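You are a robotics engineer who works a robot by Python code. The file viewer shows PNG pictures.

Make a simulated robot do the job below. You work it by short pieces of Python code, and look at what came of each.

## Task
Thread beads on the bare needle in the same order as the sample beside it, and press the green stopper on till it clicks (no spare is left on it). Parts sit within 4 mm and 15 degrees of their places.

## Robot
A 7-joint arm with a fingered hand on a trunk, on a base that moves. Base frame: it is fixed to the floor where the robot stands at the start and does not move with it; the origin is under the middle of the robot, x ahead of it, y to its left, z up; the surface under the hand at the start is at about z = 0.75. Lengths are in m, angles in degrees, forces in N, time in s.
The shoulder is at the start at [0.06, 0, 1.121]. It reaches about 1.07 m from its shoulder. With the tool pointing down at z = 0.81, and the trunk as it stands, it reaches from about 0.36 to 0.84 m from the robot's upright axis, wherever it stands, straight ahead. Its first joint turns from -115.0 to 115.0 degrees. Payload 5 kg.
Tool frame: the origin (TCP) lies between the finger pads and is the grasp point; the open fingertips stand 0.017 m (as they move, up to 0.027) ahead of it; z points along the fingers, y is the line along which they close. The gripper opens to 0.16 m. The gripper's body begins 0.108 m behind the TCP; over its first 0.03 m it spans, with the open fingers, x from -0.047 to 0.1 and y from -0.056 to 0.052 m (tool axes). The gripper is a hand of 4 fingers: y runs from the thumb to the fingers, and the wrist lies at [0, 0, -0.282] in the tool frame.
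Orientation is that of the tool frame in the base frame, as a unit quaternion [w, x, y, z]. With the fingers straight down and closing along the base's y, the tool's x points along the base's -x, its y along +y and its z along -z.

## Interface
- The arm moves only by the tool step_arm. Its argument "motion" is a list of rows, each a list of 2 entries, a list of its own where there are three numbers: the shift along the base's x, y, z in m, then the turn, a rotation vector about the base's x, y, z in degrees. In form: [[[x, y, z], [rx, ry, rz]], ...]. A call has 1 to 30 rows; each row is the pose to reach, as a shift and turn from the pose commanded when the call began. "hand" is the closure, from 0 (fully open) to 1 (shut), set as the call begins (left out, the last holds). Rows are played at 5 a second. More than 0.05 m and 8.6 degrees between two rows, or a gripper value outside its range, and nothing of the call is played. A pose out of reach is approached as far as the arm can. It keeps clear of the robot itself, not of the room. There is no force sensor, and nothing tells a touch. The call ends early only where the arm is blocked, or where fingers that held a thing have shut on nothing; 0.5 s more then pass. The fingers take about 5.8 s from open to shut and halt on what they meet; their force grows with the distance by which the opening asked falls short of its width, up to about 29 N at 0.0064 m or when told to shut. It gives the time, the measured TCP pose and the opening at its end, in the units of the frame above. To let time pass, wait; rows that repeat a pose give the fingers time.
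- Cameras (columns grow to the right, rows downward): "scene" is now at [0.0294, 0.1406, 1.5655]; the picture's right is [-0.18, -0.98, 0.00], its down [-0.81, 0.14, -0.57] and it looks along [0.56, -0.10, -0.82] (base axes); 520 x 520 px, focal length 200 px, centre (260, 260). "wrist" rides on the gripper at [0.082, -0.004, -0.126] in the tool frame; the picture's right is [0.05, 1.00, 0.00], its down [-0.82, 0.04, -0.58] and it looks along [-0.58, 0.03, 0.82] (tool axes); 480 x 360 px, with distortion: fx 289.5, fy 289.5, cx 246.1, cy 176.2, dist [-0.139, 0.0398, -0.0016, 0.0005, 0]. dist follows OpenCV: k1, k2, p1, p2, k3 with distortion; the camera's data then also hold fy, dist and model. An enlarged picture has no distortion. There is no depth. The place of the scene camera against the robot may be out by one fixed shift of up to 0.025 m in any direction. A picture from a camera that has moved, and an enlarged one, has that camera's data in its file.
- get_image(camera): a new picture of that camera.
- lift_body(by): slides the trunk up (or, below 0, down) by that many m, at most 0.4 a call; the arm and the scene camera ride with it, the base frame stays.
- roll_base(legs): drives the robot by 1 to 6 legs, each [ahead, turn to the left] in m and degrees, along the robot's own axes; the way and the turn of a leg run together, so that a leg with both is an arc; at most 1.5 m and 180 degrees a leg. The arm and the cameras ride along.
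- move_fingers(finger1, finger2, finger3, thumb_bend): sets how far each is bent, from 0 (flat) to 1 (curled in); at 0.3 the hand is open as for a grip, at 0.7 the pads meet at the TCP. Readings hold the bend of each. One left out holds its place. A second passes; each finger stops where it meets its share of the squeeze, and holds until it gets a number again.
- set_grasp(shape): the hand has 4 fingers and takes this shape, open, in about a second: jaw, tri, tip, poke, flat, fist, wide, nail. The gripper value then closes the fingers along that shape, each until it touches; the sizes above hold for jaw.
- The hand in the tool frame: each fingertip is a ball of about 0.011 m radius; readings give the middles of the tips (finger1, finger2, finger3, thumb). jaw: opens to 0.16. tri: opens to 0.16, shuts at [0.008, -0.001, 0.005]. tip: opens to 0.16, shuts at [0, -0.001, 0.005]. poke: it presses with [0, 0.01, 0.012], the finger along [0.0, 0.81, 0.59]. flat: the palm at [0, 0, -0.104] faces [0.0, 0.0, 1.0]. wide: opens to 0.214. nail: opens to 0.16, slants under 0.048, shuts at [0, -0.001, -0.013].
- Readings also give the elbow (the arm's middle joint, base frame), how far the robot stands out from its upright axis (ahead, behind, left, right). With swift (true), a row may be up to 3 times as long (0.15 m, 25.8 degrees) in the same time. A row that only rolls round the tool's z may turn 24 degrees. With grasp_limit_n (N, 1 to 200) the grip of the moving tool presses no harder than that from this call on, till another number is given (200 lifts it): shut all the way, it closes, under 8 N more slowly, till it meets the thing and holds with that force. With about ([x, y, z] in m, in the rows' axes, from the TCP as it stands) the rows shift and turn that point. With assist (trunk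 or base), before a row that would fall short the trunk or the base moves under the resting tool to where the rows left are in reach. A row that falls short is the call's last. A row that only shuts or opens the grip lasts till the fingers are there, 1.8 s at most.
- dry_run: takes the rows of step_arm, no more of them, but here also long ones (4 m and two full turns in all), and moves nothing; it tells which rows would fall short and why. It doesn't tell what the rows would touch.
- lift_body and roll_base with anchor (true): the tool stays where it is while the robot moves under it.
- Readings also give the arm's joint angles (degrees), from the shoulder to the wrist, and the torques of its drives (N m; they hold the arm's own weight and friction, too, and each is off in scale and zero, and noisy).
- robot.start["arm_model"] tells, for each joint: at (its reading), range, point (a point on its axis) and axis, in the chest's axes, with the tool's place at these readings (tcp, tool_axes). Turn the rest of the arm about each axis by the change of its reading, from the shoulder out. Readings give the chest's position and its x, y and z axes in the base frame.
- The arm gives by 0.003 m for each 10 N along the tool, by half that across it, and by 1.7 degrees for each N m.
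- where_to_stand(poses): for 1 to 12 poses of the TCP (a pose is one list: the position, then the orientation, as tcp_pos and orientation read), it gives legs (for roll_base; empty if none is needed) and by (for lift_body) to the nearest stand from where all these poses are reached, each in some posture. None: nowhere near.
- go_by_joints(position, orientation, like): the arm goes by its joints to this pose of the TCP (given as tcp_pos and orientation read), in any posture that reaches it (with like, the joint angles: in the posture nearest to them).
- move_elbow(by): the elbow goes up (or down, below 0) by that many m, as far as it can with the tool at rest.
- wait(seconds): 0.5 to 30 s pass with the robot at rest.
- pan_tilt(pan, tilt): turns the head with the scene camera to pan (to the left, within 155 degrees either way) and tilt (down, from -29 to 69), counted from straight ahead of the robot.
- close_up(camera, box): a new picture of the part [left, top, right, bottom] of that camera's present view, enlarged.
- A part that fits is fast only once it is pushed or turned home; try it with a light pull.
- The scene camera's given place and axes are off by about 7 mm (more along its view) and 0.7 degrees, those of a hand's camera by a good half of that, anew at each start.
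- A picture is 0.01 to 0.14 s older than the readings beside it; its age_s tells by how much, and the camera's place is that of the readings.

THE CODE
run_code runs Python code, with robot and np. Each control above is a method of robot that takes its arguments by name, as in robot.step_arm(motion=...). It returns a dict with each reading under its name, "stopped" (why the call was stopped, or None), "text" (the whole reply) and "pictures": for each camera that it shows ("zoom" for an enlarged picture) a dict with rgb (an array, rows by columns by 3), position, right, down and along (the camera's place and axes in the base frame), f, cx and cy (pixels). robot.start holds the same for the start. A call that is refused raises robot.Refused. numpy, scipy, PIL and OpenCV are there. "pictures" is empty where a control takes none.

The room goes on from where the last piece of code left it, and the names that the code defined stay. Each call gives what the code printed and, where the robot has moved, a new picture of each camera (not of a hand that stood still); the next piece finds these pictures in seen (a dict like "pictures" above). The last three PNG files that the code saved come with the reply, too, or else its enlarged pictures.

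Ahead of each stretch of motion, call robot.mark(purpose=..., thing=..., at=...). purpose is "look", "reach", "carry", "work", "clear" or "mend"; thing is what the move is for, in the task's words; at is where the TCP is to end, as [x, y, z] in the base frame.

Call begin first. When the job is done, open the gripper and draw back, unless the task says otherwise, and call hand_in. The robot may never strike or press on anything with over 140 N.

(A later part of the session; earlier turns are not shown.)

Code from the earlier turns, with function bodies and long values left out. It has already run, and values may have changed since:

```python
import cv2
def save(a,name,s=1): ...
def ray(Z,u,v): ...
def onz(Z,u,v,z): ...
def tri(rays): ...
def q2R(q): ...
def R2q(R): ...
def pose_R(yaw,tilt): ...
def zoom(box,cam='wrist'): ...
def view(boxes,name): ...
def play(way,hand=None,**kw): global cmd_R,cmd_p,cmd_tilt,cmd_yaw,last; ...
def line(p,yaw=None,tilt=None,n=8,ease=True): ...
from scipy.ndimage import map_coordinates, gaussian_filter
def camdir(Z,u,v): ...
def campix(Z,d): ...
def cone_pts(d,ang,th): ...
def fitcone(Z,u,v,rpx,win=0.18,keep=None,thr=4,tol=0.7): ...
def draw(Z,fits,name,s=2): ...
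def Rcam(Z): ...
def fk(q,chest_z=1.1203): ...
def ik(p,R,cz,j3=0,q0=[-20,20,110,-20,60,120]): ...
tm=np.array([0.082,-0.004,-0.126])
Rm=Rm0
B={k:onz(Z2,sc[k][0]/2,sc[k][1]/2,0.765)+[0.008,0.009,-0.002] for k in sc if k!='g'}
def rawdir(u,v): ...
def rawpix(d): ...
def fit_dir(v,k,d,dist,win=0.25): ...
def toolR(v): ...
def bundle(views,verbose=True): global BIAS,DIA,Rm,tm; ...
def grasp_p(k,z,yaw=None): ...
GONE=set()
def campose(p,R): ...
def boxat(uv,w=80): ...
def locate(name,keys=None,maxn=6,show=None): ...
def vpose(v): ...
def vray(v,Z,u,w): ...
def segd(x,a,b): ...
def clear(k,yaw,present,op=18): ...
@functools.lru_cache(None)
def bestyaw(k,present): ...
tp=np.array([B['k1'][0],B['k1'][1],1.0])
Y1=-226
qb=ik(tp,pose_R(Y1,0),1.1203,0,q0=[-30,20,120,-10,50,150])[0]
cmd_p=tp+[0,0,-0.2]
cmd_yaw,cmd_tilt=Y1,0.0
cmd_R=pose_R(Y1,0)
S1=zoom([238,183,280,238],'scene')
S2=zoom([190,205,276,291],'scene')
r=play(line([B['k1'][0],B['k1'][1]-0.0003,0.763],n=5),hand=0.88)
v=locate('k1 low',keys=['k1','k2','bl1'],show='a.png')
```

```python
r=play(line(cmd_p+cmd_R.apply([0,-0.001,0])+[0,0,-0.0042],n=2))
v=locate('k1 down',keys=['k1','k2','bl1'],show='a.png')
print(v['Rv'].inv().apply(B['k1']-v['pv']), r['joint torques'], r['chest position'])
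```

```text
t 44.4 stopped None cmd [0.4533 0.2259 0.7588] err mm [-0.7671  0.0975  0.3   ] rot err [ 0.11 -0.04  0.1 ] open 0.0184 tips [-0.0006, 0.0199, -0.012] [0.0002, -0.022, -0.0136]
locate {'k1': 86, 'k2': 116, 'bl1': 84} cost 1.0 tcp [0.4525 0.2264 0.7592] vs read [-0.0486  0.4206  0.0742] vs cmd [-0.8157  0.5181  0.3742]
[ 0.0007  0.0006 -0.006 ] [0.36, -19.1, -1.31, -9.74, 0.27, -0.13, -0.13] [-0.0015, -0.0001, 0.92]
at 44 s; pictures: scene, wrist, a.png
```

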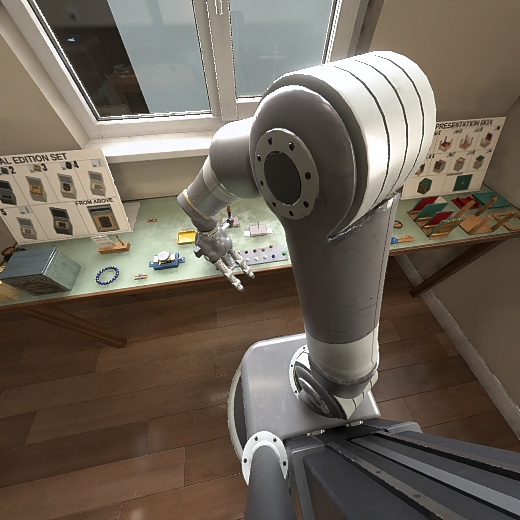

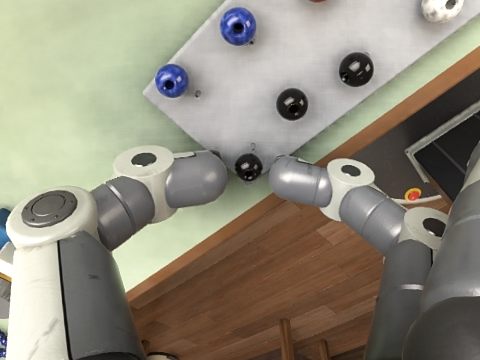

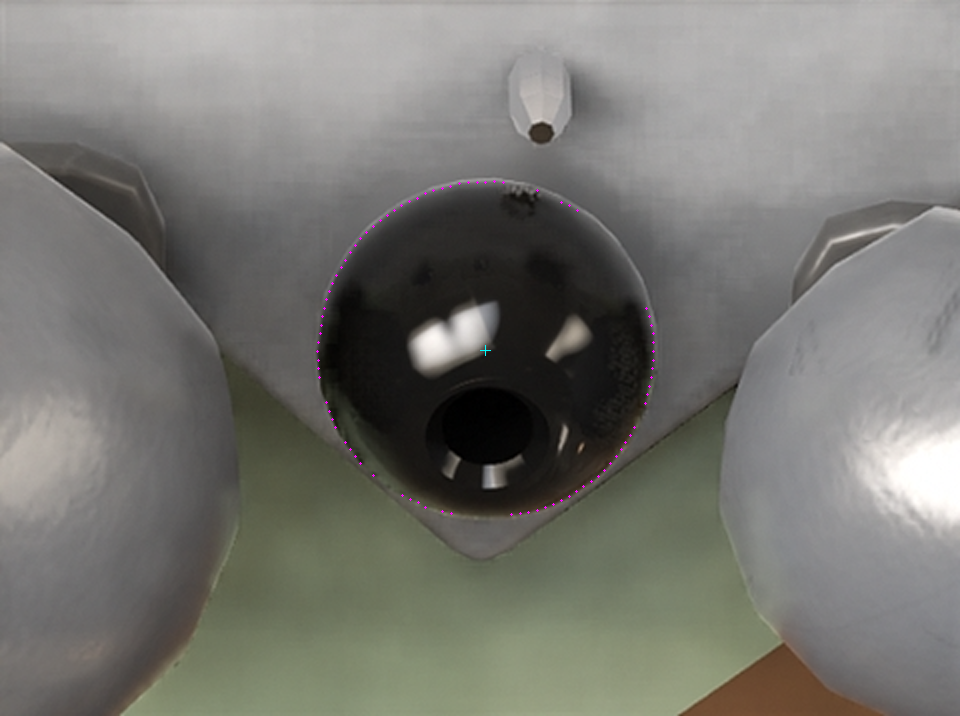

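```python
r=play(line(cmd_p+cmd_R.apply([0.0004,0,0])+[0,0,-0.0012],n=1))
v=locate('k1 down2',keys=['k1','k2','bl1'],show='a.png')
print(v['Rv'].inv().apply(B['k1']-v['pv']), r['joint torques'], r['chest position'])
```

```text
t 45.0 stopped None cmd [0.4535 0.2256 0.7576] err mm [-1.245   0.0852  0.    ] rot err [ 0.11 -0.04  0.1 ] open 0.0184 tips [-0.0006, 0.0199, -0.012] [0.0002, -0.022, -0.0136]
locate {'k1': 85, 'k2': 112, 'bl1': 79} cost 2.8 tcp [0.4525 0.2257 0.7572] vs read [ 0.1576  0.0026 -0.3558] vs cmd [-1.0874  0.0878 -0.3558]
[ 0.0002  0.     -0.0079] [0.71, -20.17, -1.48, -9.47, 0.24, -0.14, -0.22] [-0.0015, -0.0001, 0.92]
at 45 s; pictures: scene, wrist, a.png
```

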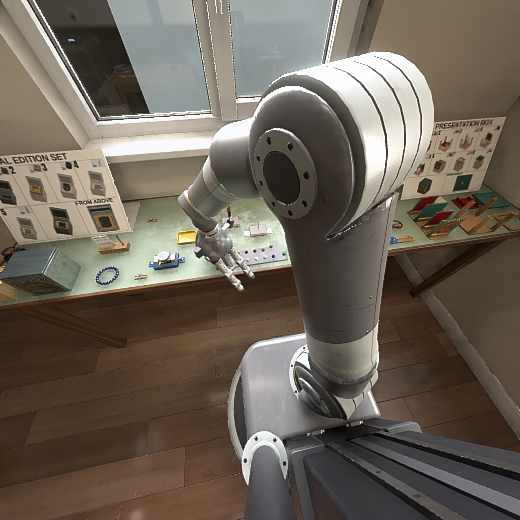

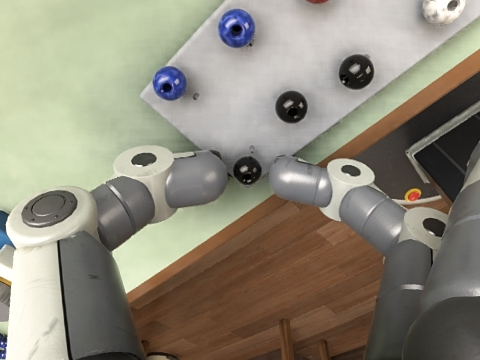

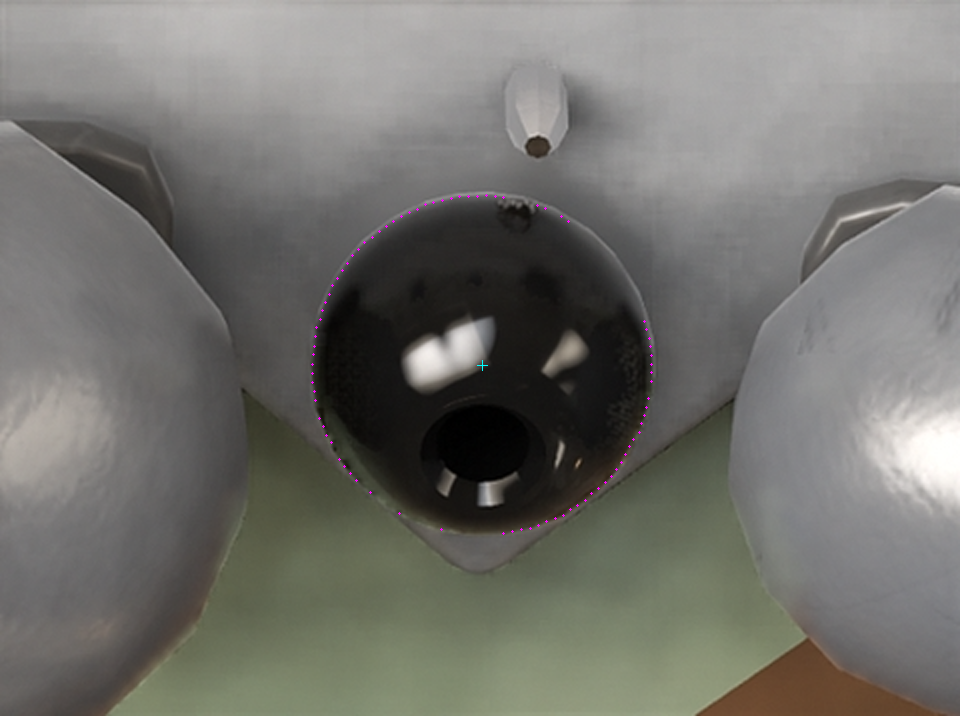

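```python
r=play(line(cmd_p,n=1),hand=1.0,grasp_limit_n=5)
v=locate('k1 shut',keys=['k1','k2','bl1'],show='a.png')
print(v['Rv'].inv().apply(B['k1']-v['pv']), r['joint torques'], r['fingertips'],r['bend'])
```

```text
t 46.3 stopped None cmd [0.4535 0.2256 0.7576] err mm [-1.245   0.2852  0.4   ] rot err [ 0.11 -0.04  0.1 ] open 0.0076 tips [-0.0001, 0.0122, -0.0124] [0.0007, -0.0171, -0.0153]
locate {'k1': 48, 'k2': 115, 'bl1': 82} cost 34.9 tcp [0.4524 0.2254 0.7582] vs read [ 0.1159 -0.4523  0.1993] vs cmd [-1.1291 -0.1671  0.5993]
[ 0.     -0.0002 -0.0069] [0.48, -19.17, -1.25, -9.23, 0.15, -0.01, -0.24] [[0.0303, 0.1115, -0.0049], [-0.0001, 0.0122, -0.0124], [-0.0292, 0.1117, -0.0055], [0.0007, -0.0171, -0.0153]] [0.13, 0.74, 0.12, 0.58]
at 46 s; pictures: scene, wrist, a.png
```

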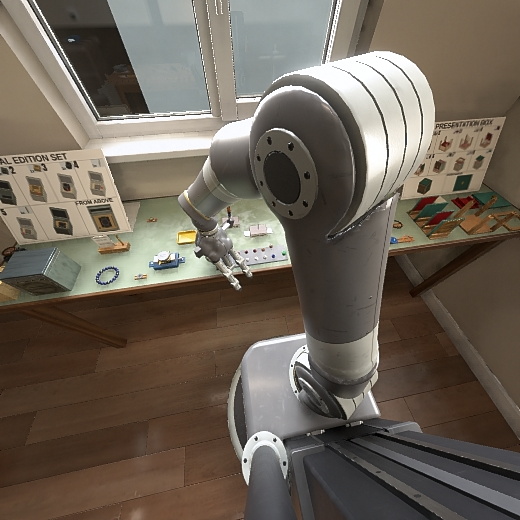

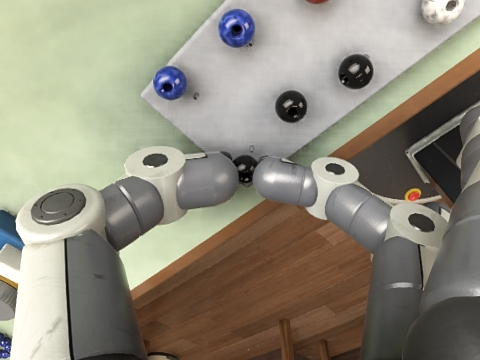

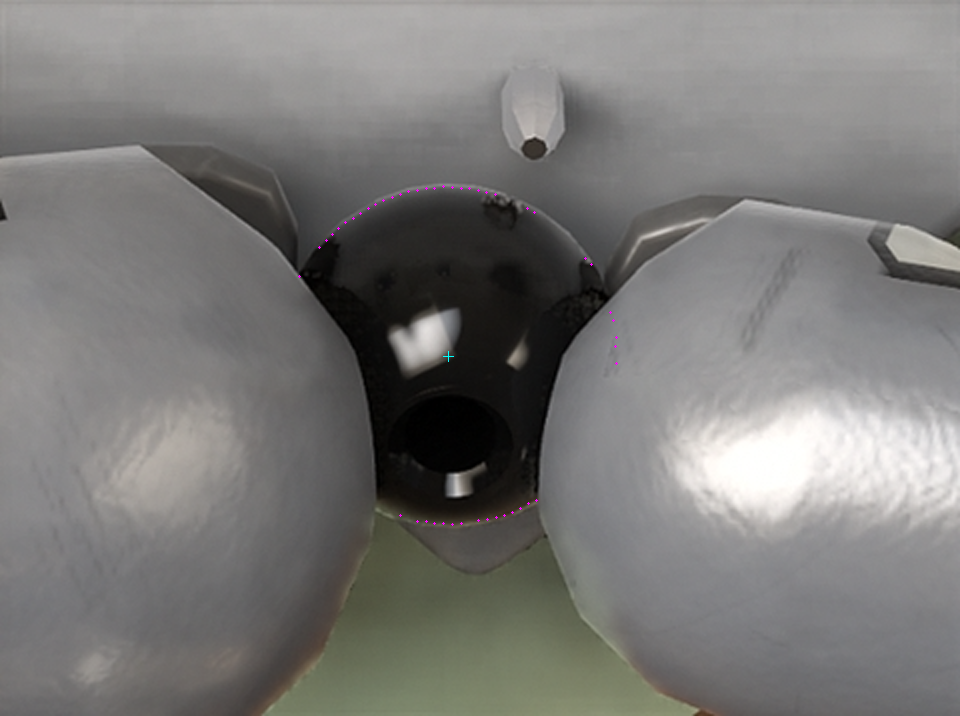

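```python
robot.mark(purpose='carry',thing='black bead',at=[0.596,0.06,0.90])
r=play(line(cmd_p+[0,0,0.008],n=2,ease=False))
HB=[206,138,286,198]
Z=zoom(HB); save(Z['rgb'],'a.png',2); print(r['fingertips'],r['bend'])
```

```text
t 47.2 stopped None cmd [0.4535 0.2256 0.7656] err mm [-0.545  -0.3148  0.1   ] rot err [ 0.11 -0.04  0.1 ] open 0.0057 tips [0.0002, 0.0123, -0.0124] [0.0003, -0.0169, -0.014]
[[0.0301, 0.0999, 0.002], [0.0002, 0.0123, -0.0124], [-0.0297, 0.1044, 0.0001], [0.0003, -0.0169, -0.014]] [0.23, 0.74, 0.2, 0.59]
at 47 s; pictures: scene, wrist, a.png
```

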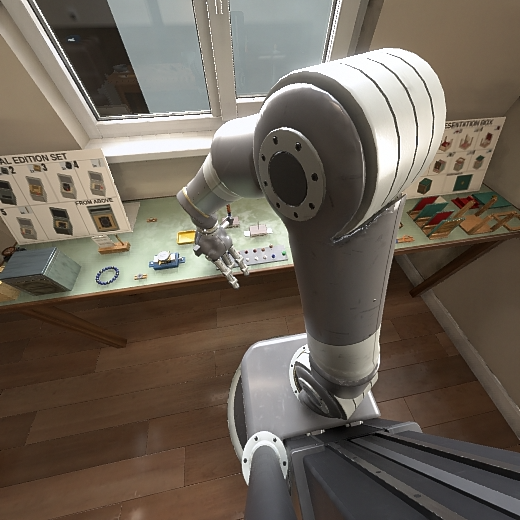

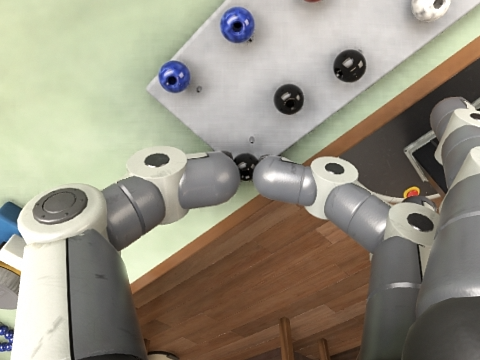

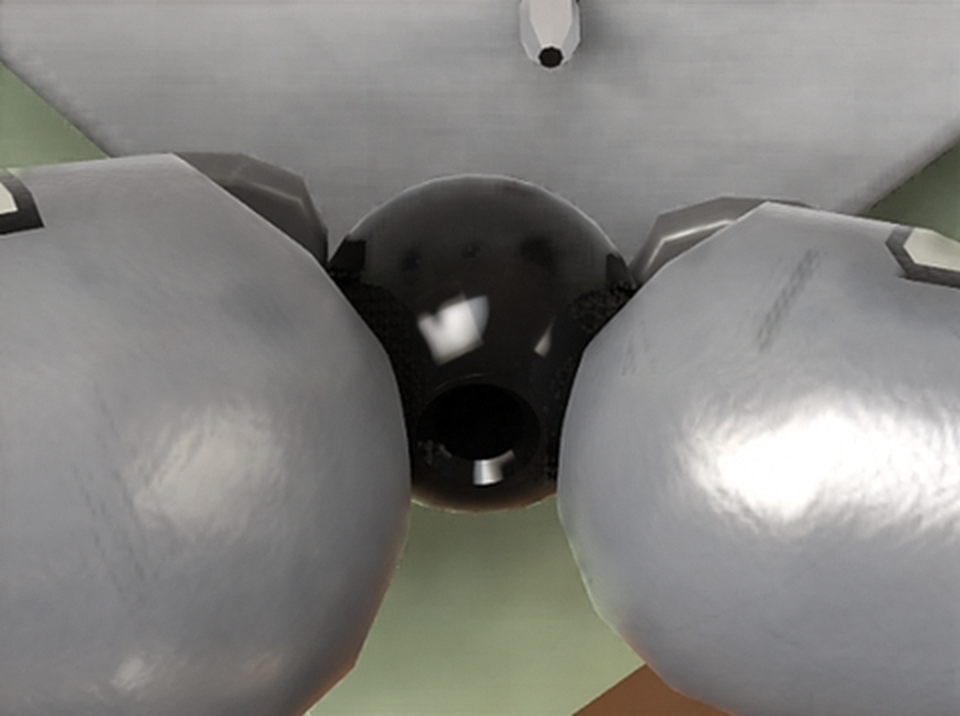

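```python
GONE.add('k1')
NB=np.array([0.5963,0.0603,0.7704])
b=onz(S1,504/2,878/2,NB[2]); p,d=ray(S1,501/2,304/2); t=p+d*(b[0]-p[0])/d[0]; print(b,t)
NT=np.array([NB[0],NB[1],t[2]])
def hand_spheres():
    S=[]
    def cap(a,b,r,n=6):
        for s in np.linspace(0,1,n): S.append(np.r_[np.array(a)*(1-s)+np.array(b)*s,r])
    for x in (-0.03,0.03):
        cap([x,0.125,-0.014],[x,0.04,-0.11],0.016,10); cap([x,0.1,0.002],[x,0.04,-0.11],0.016,10)
    cap([0,0.02,-0.012],[0,0.046,-0.022],0.012,3); cap([0,0.046,-0.022],[0,0.06,-0.06],0.018); cap([0,0.06,-0.06],[0,0.04,-0.11],0.018)
    cap([0,-0.022,-0.013],[0,-0.047,-0.023],0.013,3); cap([0,-0.047,-0.023],[0,-0.06,-0.06],0.02); cap([0,-0.06,-0.06],[0,-0.04,-0.11],0.02)
    cap([0,0,-0.16],[0,0,-0.3],0.065)
    for x in (-0.03,0.03): cap([x,-0.035,-0.125],[x,0.035,-0.125],0.025,3)
    cap([0.085,-0.015,-0.135],[0.085,0.008,-0.135],0.023,3); cap([0.05,0,-0.14],[0.085,0,-0.14],0.015,3); cap([-0.06,-0.01,-0.135],[-0.06,0.01,-0.135],0.022,2)
    return np.array(S)
HS=hand_spheres()
POSTS=[(0.5963,0.0603,0.925,0.007),(0.661,0.166,0.932,0.008)]
def post_clear(way):
    out=[]
    for x,y,zt,rr in POSTS:
        m=9
        for p,yw,tl in way:
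            Q=np.array(p)+pose_R(yw,tl).apply(HS[:,:3])
            dd=np.sqrt((Q[:,0]-x)**2+(Q[:,1]-y)**2+np.maximum(Q[:,2]-(zt-rr),0)**2)-HS[:,3]-rr
            m=min(m,dd.min())
        out.append(round(m*1000))
    return out
def bez(c1,c2,p,yaw=None,n=12,y0=0.1,y1=0.9):
    yaw=cmd_yaw if yaw is None else yaw
    t=np.linspace(0,1,400)[:,None]; C=(1-t)**3*cmd_p+3*(1-t)**2*t*np.array(c1)+3*(1-t)*t**2*np.array(c2)+t**3*np.array(p)
    Ls=np.r_[0,np.cumsum(np.linalg.norm(np.diff(C,axis=0),axis=1))]; Ls/=Ls[-1]
    s=np.arange(1,n+1)/n; s=0.2*s+0.8*(3*s**2-2*s**3)
    return [(np.array([np.interp(k,Ls,C[:,i]) for i in range(3)]),cmd_yaw+(yaw-cmd_yaw)*np.clip(((i+1)/n-y0)/(y1-y0),0,1),cmd_tilt) for i,k in enumerate(s)]
TY=-188.0
way=bez(cmd_p+[0,0,0.17],[0.51,0.13,0.99],[0.578,0.068,0.958],TY,n=15)
print(post_clear(way))
r=play(way); print(r['joint angles'],r['chest position'])
```

```text
[0.5859 0.0494 0.7704] [0.5859 0.0488 0.9202]
[38, 80]
t 50.6 stopped None cmd [0.578 0.068 0.958] err mm [-0.7 -1.4  1.6] rot err [ 0.    0.   -0.15] open 0.0055 tips [0.0002, 0.0123, -0.0124] [0.0004, -0.0155, -0.0138]
[-13.0, 13.7, -6.9, 88.9, -26.0, 92.5, 76.5] [-0.0014, -0.0001, 0.92]
at 51 s; pictures: scene, wrist
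```

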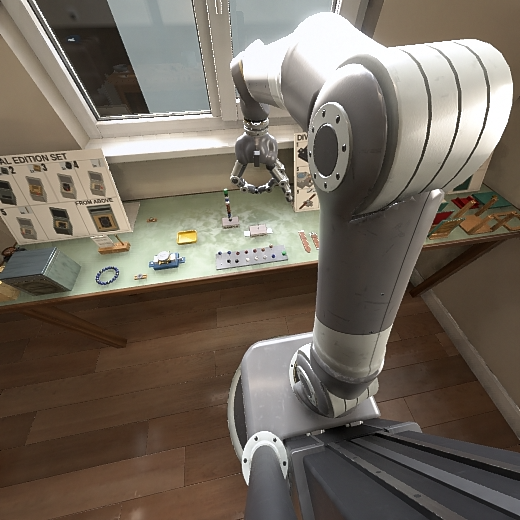

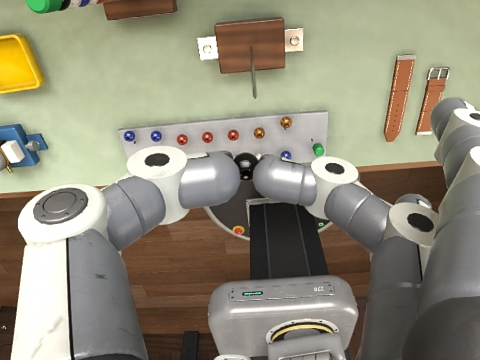

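```python
vn1=locate('needle1',keys=['bl1','bl2','r1','r2','r3','a1','a2'],maxn=7)
vn1['H']=zoom(HB); vn1['N']=zoom([214,42,294,102]); vn1['S']=zoom([235,170,278,213],'scene')
save(vn1['H']['rgb'],'a.png',2);save(vn1['N']['rgb'],'b.png',2);save(vn1['S']['rgb'],'c.png',2)
```

```text
locate {'r3': 119, 'a1': 111, 'r2': 120, 'a2': 112, 'r1': 119, 'bl2': 120, 'bl1': 120} cost 1.5 tcp [0.5767 0.0667 0.9583] vs read [-0.5615  0.1021 -1.2774] vs cmd [-1.2615 -1.2979  0.3226]
at 51 s; pictures: a.png, b.png, c.png
```

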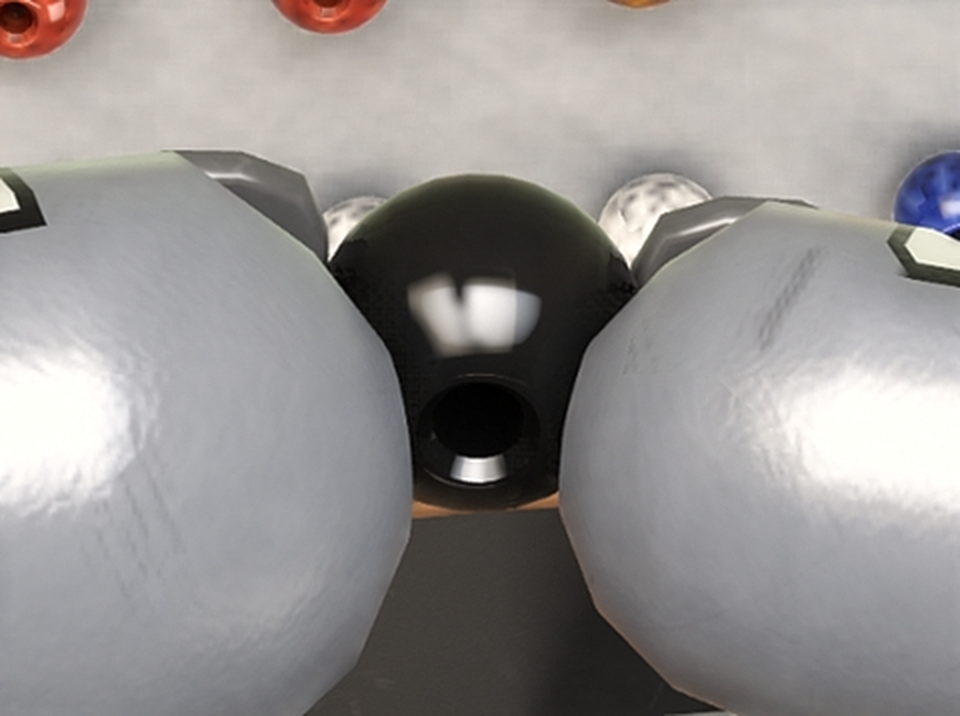

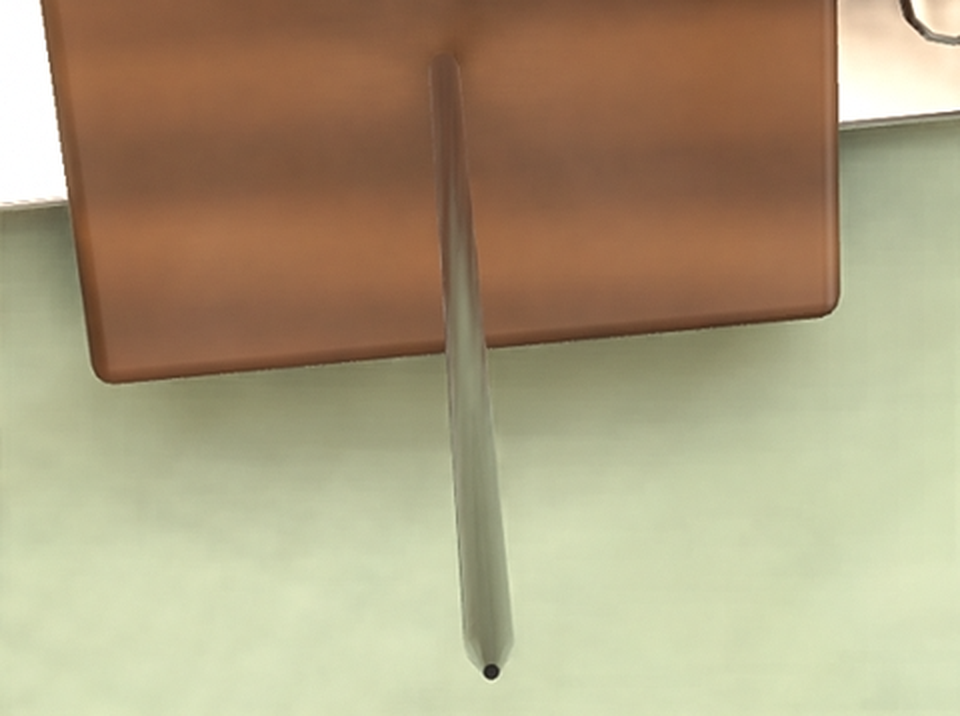

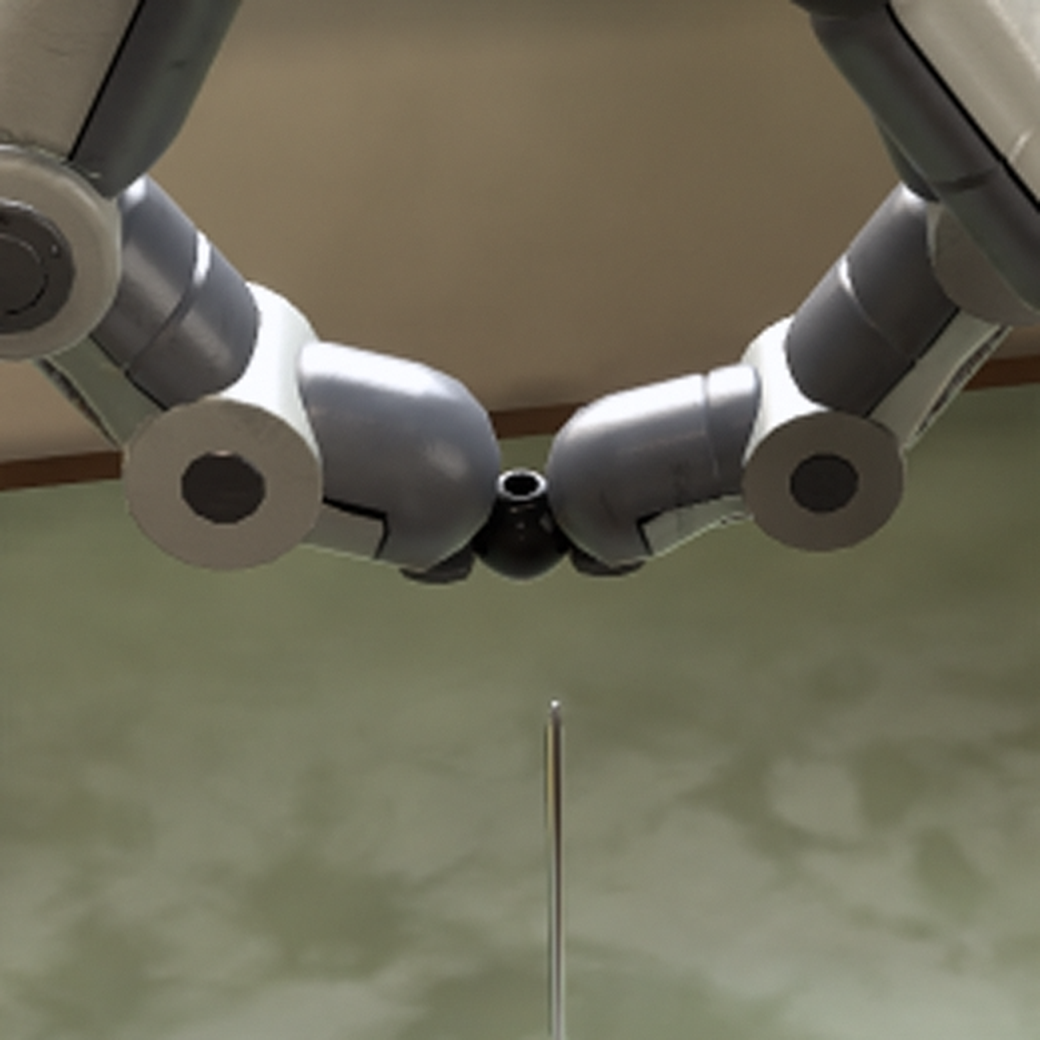

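```python
p,d=vray(vn1,vn1['N'],491/2,671/2); print('tip',p+d*(0.9202-p[2])/d[2]); tipw=p+d*(0.9202-p[2])/d[2]
p,d=vray(vn1,vn1['N'],444/2,66/2); print('base',p+d*(0.7704-p[2])/d[2])
NT=tipw
keepH=lambda t:((t>208)&(t<338))|((t>64)&(t<108))
def rel(v,tip_w,tip_s,bead_s,hole_w=None,hole_s=None,bw=(238,171),ZN='N'):
    oH=fitcone(v['H'],*bw,84.5,win=0.12,keep=keepH,thr=2)
    oS=fitcone(v['S'],*bead_s,0.0069/0.715*v['S']['f']*1.1,win=0.2,keep=lambda t:((t>30)&(t<150))|((t>245)&(t<295)),thr=1.5,tol=0.5)
    c,Rc=campose(v['p'],toolR(v))
    dt=Rc.apply(camdir(v[ZN],*tip_w)); cw=NT-dt*((NT-c)@dt)
    ps,ds=ray(v['S'],*tip_s); ps=ps+[0.0104,0.0109,0]; cs=NT-ds*((NT-ps)@ds)
    X,e=tri([(cw,Rc.apply(oH['d'])),(cs,Rcam(v['S'])@oS['d'])])
    dw=Rc.apply(oH['d']); Xw=cw+dw*((X-cw)@dw)
    Xs=cw+dw*DIA/2/np.sin(oH['a']-BIAS[0]/v['H']['f'])
    inhand=tm+Rm.apply(oH['d']*np.linalg.norm(Xw-cw))
    print('n',oH['n'],oS['n'],'bead-tip mm',(Xw-NT)*1000,'miss',round(e[0]*2000,2),'by size',(Xs-NT)*1000,'in hand',inhand*1000,'uv',oH['uv'],oS['uv'])
    if hole_w is not None:
        dh=Rc.apply(camdir(v['H'],*hole_w)); bq=(Xw-cw)@dh; s=bq-np.sqrt(max(0,0.00645**2-(np.sum((Xw-cw)**2)-bq**2))); ax=(cw+dh*s-Xw)/0.00645
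        print('axis from wrist',ax)
    v['oH']=oH;v['oS']=oS;v['inhand']=inhand
    return Xw-NT
off=rel(vn1,(491/2,671/2),(555/2,703/2),(521/2,524/2),hole_w=(479/2,429/2))
draw(vn1['H'],[vn1['oH']],'a.png');draw(vn1['S'],[vn1['oS']],'b.png');
```

```text
tip [0.5959 0.0602 0.9202]
base [0.5961 0.0602 0.7704]
n 50 45 bead-tip mm [-18.5996   7.225   43.7893] miss 0.2 by size [-17.3617   7.1157  45.6675] in hand [ 0.0095 -0.7738 -4.3602] uv [238.7022 171.5663] [260.3855 263.6322]
axis from wrist [ 0.0225 -0.0112  0.9997]
at 51 s; pictures: a.png, b.png
```

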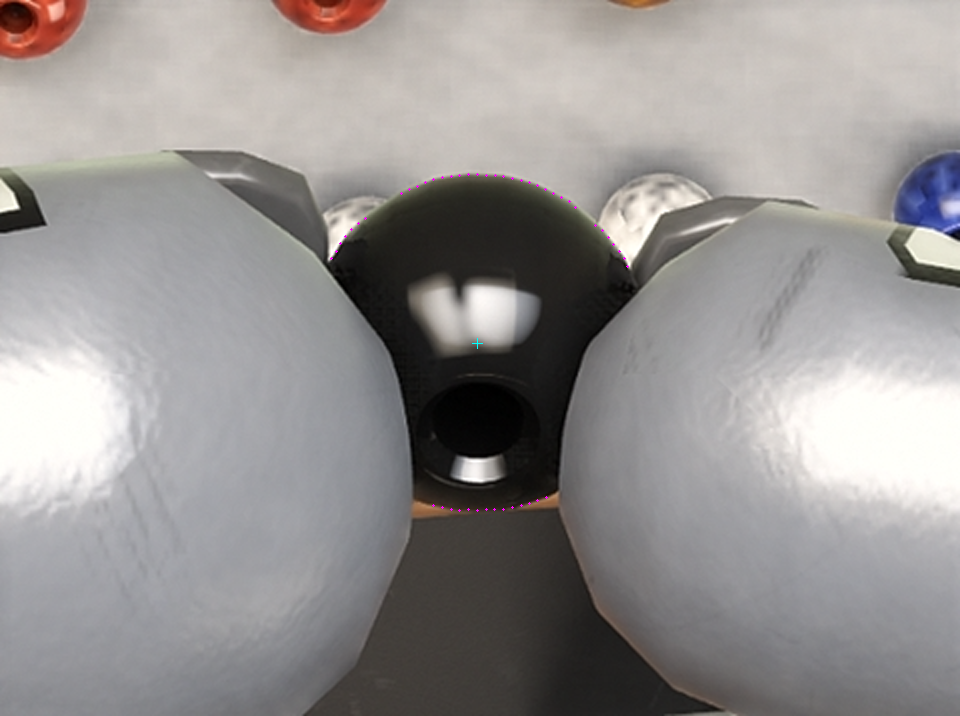

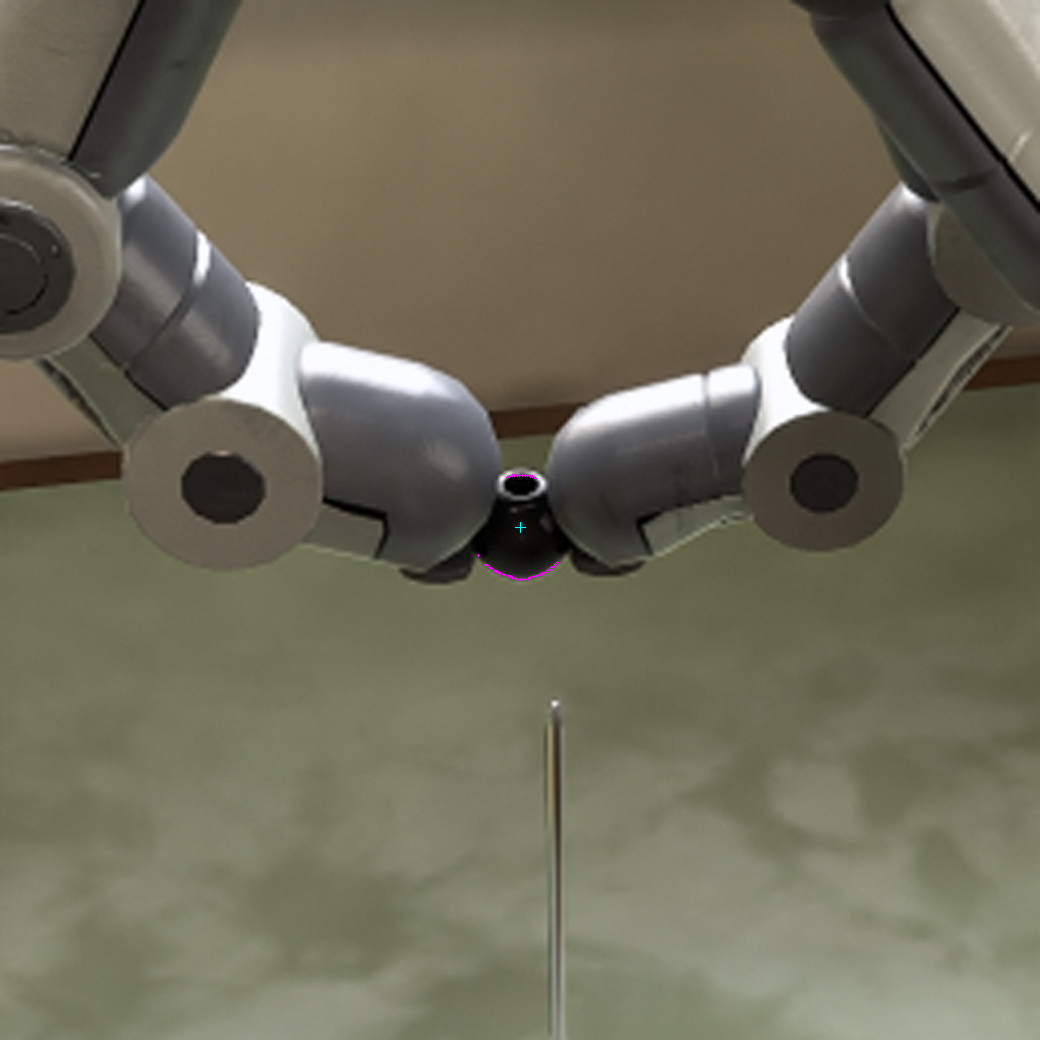

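```python
INH=np.array([0.0002,-0.0008,-0.0047])
HOV=NT+[0,0,0.016]-pose_R(TY,0).apply(INH)
way=bez(cmd_p+[0.01,-0.004,0],HOV+[0,0,0.012],HOV+[0.0005,0.0003,0],n=5)
r=play(way)
NBX=[206,128,286,188]; SBX=[243,180,273,210]
def nview(name):
    v=view([NBX],name); v['obs']={}; v['H']=v['N']=v['Z'][0]; v['S']=zoom(SBX,'scene'); return v
v=nview('needle2'); save(v['H']['rgb'],'a.png',2); save(v['S']['rgb'],'b.png',2)
```

```text
t 51.9 stopped None cmd [0.5961 0.0598 0.9315] err mm [-1.0249  0.9263 -0.4   ] rot err [-0.12 -0.11 -0.26] open 0.0055 tips [0.0002, 0.0123, -0.0124] [0.0004, -0.0155, -0.0138]
at 52 s; pictures: scene, wrist, a.png, b.png
```

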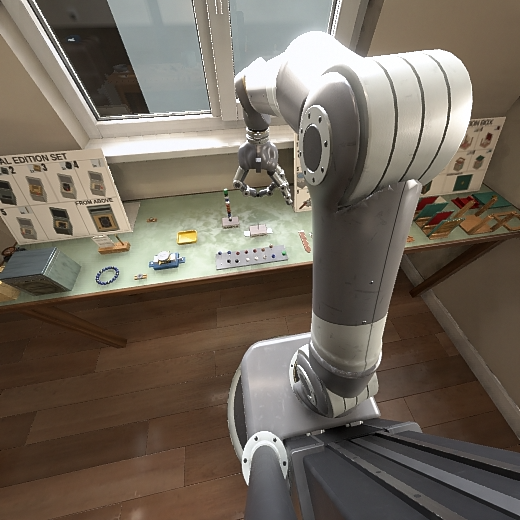

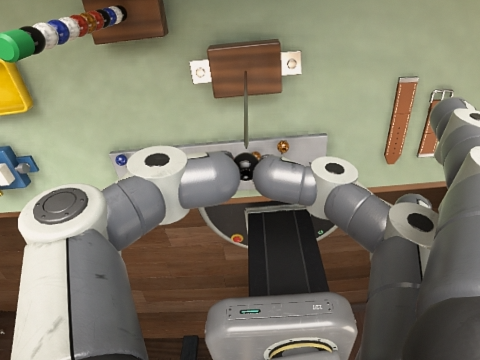

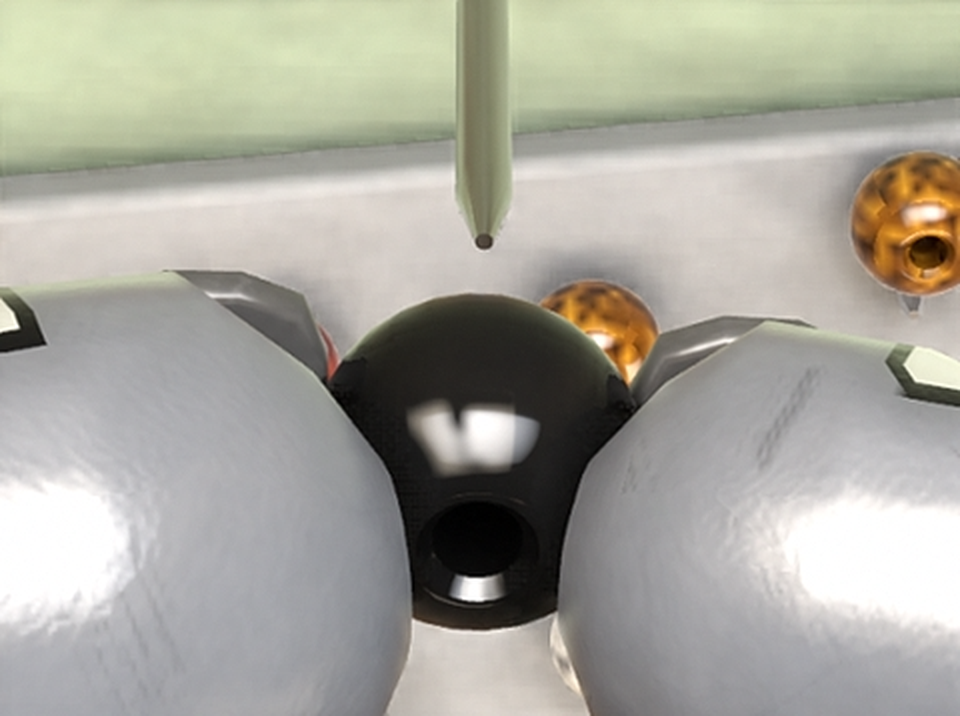

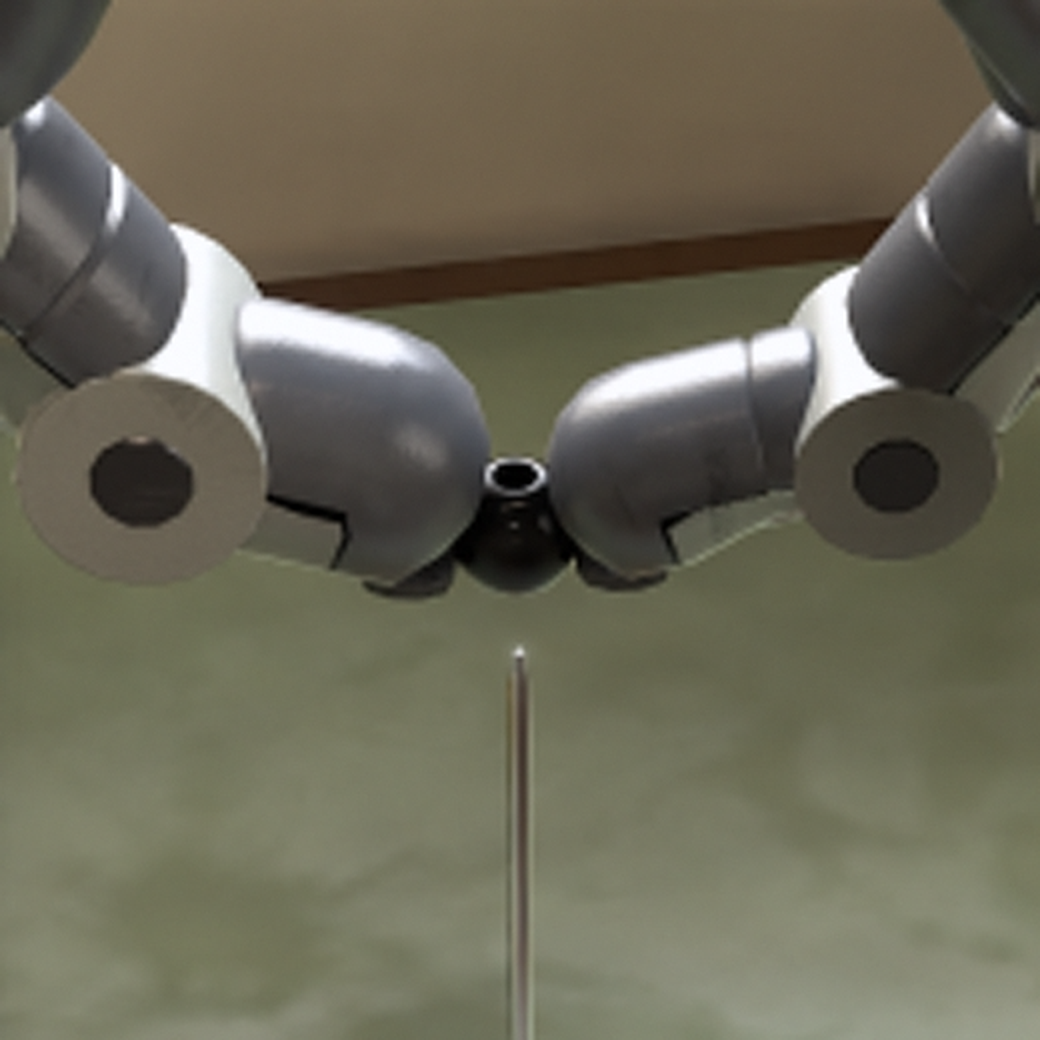

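```python
def fit_fixed(Z,u,w,a,th,span=14,step=1.0):
    im=gaussian_filter(Z['rgb'].astype(float),(0.7,0.7,0)); best=(-1,u,w)
    for sp,st in ((span,step),(step,step/5)):
        u0,w0=best[1:]
        for du in np.arange(-sp,sp+1e-6,st):
            for dw in np.arange(-sp,sp+1e-6,st):
                d=camdir(Z,u0+du,w0+dw); P=campix(Z,cone_pts(d,(a+np.array([-1.0,1.0])/Z['f'])[None,:],th[:,None]))
                S=np.stack([map_coordinates(im[...,c],[P[...,1]-0.5,P[...,0]-0.5],order=1) for c in range(3)],-1)
                s=np.linalg.norm((S[:,1]-S[:,0]).mean(0))
                if s>best[0]: best=(s,u0+du,w0+dw)
    d=camdir(Z,*best[1:]); return dict(d=d,a=a,n=round(best[0]),uv=np.array(best[1:]),E=campix(Z,cone_pts(d,np.full(len(th),a),th)))
def spot(Z,u,w,ru,rw,sign,s1,s2):
    g=Z['rgb'].astype(float).mean(2); D=sign*(gaussian_filter(g,s1)-gaussian_filter(g,s2))
    l,t=int(u-ru),int(w-rw); sub=D[t:int(w+rw),l:int(u+ru)]; i,j=np.unravel_index(sub.argmax(),sub.shape); i+=t;j+=l
    f=lambda a,b,c:0.5*(a-c)/(a-2*b+c)
    return np.array([j+0.5+f(D[i,j-1],D[i,j],D[i,j+1]),i+0.5+f(D[i-1,j],D[i,j],D[i+1,j])])
def measure(v,tip_w=None,tip_s=None,bead_s=(258,262),bw=(238,231),span=12):
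    oH=fitcone(v['H'],*bw,84.5,win=0.2,keep=keepH,thr=2)
    if tip_w is None:
        top=oH['uv'][1]-90; tip_w=spot(v['N'],240,top-30,35,30,-1,2.5,5)
    if tip_s is None: tip_s=spot(v['S'],259.5,326,8,8,1,1.2,3)
    a=np.arcsin(0.0069/np.linalg.norm(v['p']+[0,0,0.0047]-v['S']['position']-[0.0104,0.0109,0]))
    oS=fit_fixed(v['S'],*bead_s,a,np.radians(np.arange(40,141,5.)),span=span)
    c,Rc=campose(v['p'],toolR(v))
    dt=Rc.apply(camdir(v['N'],*tip_w)); cw=NT-dt*((NT-c)@dt)
    ps,ds=ray(v['S'],*tip_s); ps=ps+[0.0104,0.0109,0]; cs=NT-ds*((NT-ps)@ds)
    dw=Rc.apply(oH['d']); X,e=tri([(cw,dw),(cs,Rcam(v['S'])@oS['d'])]); Xw=cw+dw*((X-cw)@dw)
    inhand=tm+Rm.apply(oH['d']*np.linalg.norm(Xw-cw))
    print('n',oH['n'],oS['n'],'r px',round(oH['a']*v['H']['f'],1),'bead-tip mm',(Xw-NT)*1000,'miss',round(e[0]*2000,2),'in hand',inhand*1000,'uv',oH['uv'],oS['uv'],'tips',tip_w,tip_s)
    A=draw(v['H'],[oH,{'uv':tip_w,'E':[]}],None); S=draw(v['S'],[oS,{'uv':tip_s,'E':[]}],None)
    save(np.hstack([A[100:700,200:760],cv2.resize(S[420:720,380:660],None,fx=2,fy=2,interpolation=cv2.INTER_CUBIC)]),'m.png')
    v['oH']=oH; v['off']=Xw-NT; v['tip_s']=tip_s
    return Xw-NT
off=measure(v)
```

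```text
n 46 58 r px 84.0 bead-tip mm [-0.6473  0.4234 17.0916] miss 0.12 in hand [ 0.9444 -0.8182 -5.7429] uv [238.4755 231.3652] [257.  261.6] tips [242.2552 120.7302] [259.7069 326.0773]
at 52 s; pictures: m.png
```

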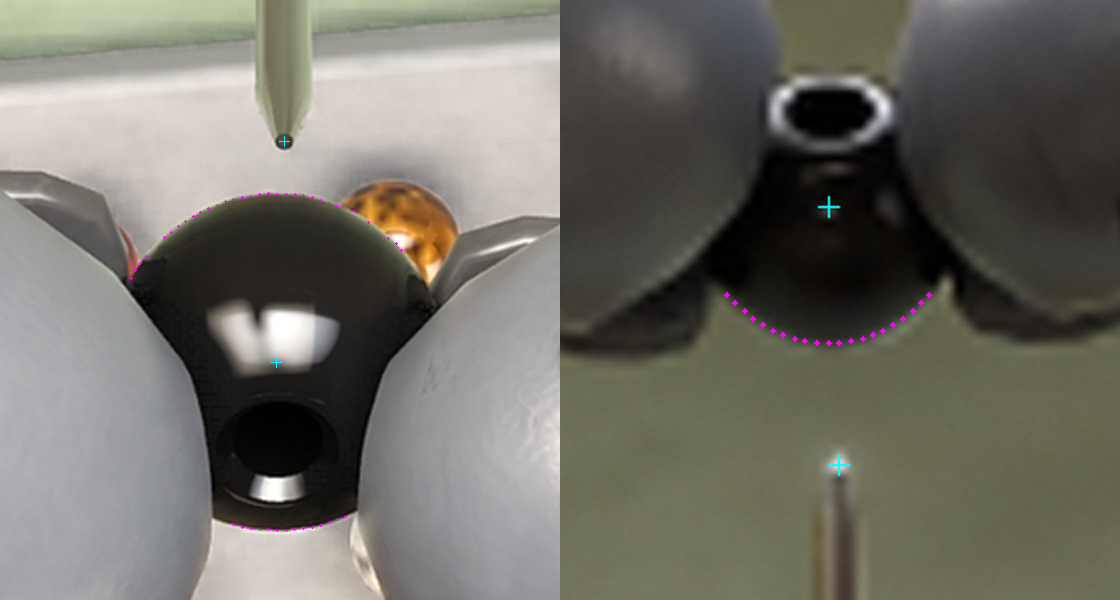

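```python
p0=cmd_p+[0.0007,-0.0004,0]
r=play([(p0+[0,0,-dz],TY,0) for dz in (0.004,0.008,0.011,0.014)])
v=nview('needle3'); save(v['H']['rgb'],'a.png',2); save(v['S']['rgb'],'b.png',2)
print(fitcone(v['H'],238,231,84.5,win=0.2,keep=keepH,thr=2)['uv'])
```

```text
t 53.1 stopped None cmd [0.5968 0.0594 0.9175] err mm [ 0.0751 -0.5737 -0.4   ] rot err [-0.12 -0.11 -0.26] open 0.0055 tips [0.0002, 0.0123, -0.0124] [0.0004, -0.0155, -0.0138]
[238.2097 232.739 ]
at 53 s; pictures: scene, wrist, a.png, b.png
```

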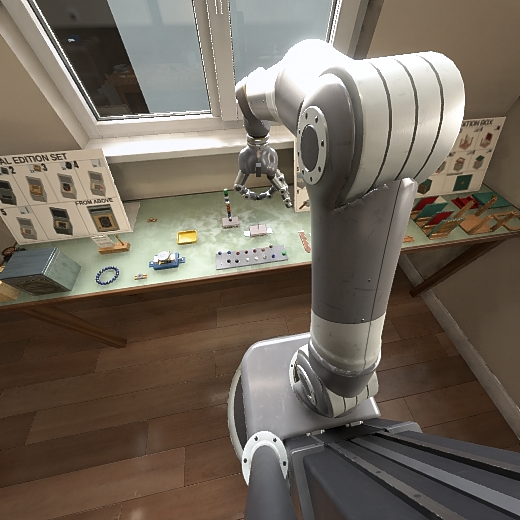

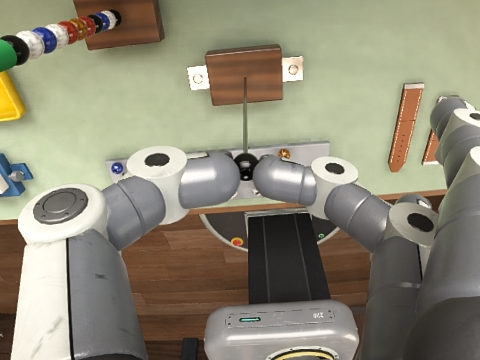

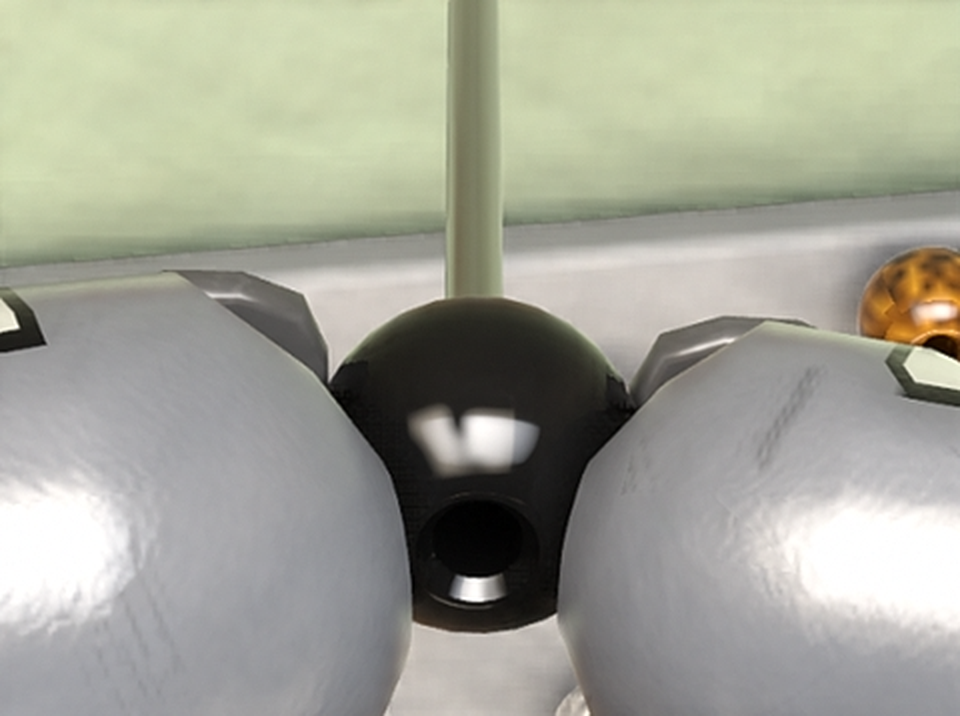

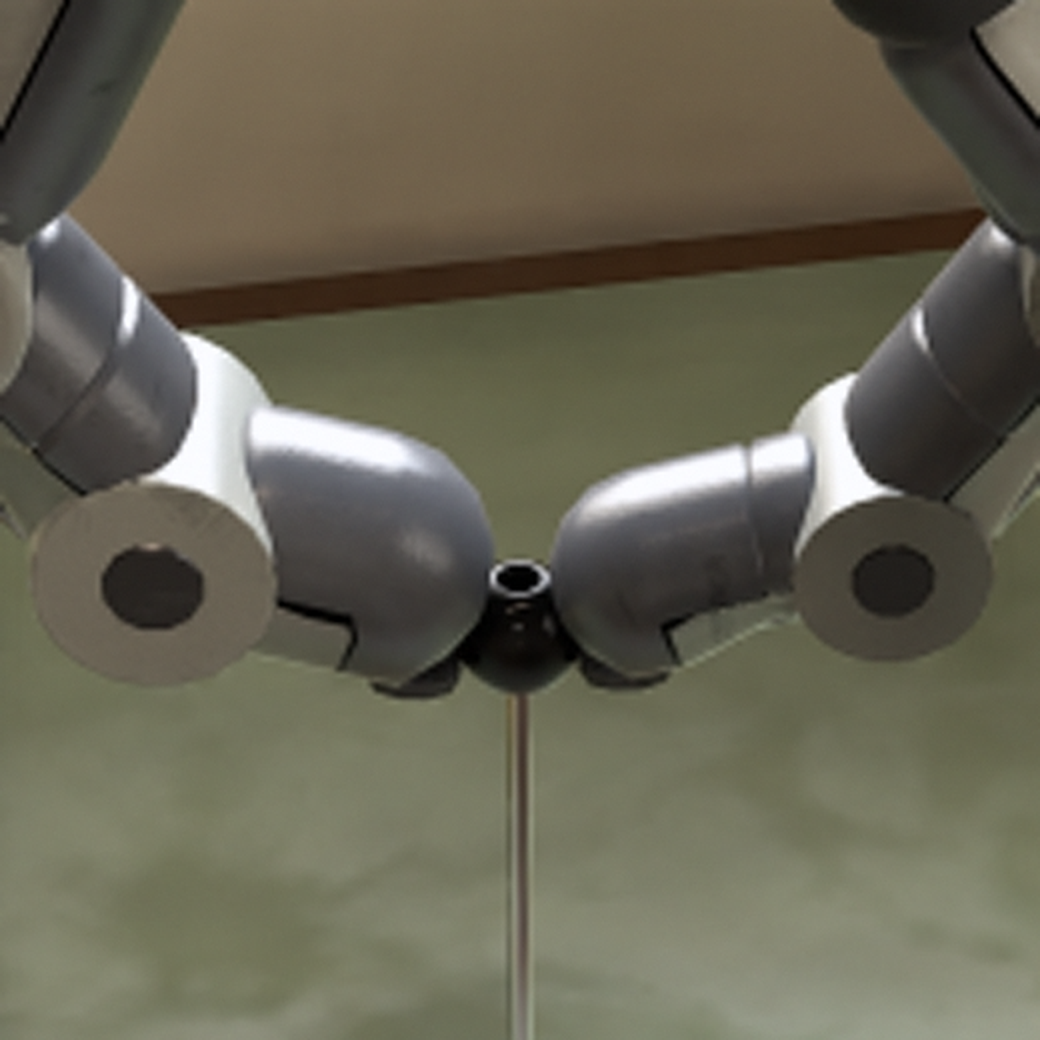

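```python
p0=cmd_p+[-0.0004,0.0001,0]
r=play([(p0+[0,0,-dz],TY,0) for dz in (0.004,0.010,0.018,0.027,0.035)])
v=nview('needle4'); save(np.hstack([v['H']['rgb'],v['S']['rgb'][162:,80:440]]),'a.png',1.5)
print(fitcone(v['H'],238,231,84.5,win=0.2,keep=keepH,thr=2)['uv'],r['joint torques'])
```

```text
t 54.6 stopped None cmd [0.5964 0.0595 0.8825] err mm [-0.1249 -0.3737 -1.1   ] rot err [-0.12 -0.11 -0.26] open 0.0055 tips [0.0002, 0.0123, -0.0124] [0.0004, -0.0155, -0.0138]
[238.2756 232.2537] [0.38, -23.18, -1.82, -11.48, 0.12, -0.22, -0.19]
at 55 s; pictures: scene, wrist, a.png
```

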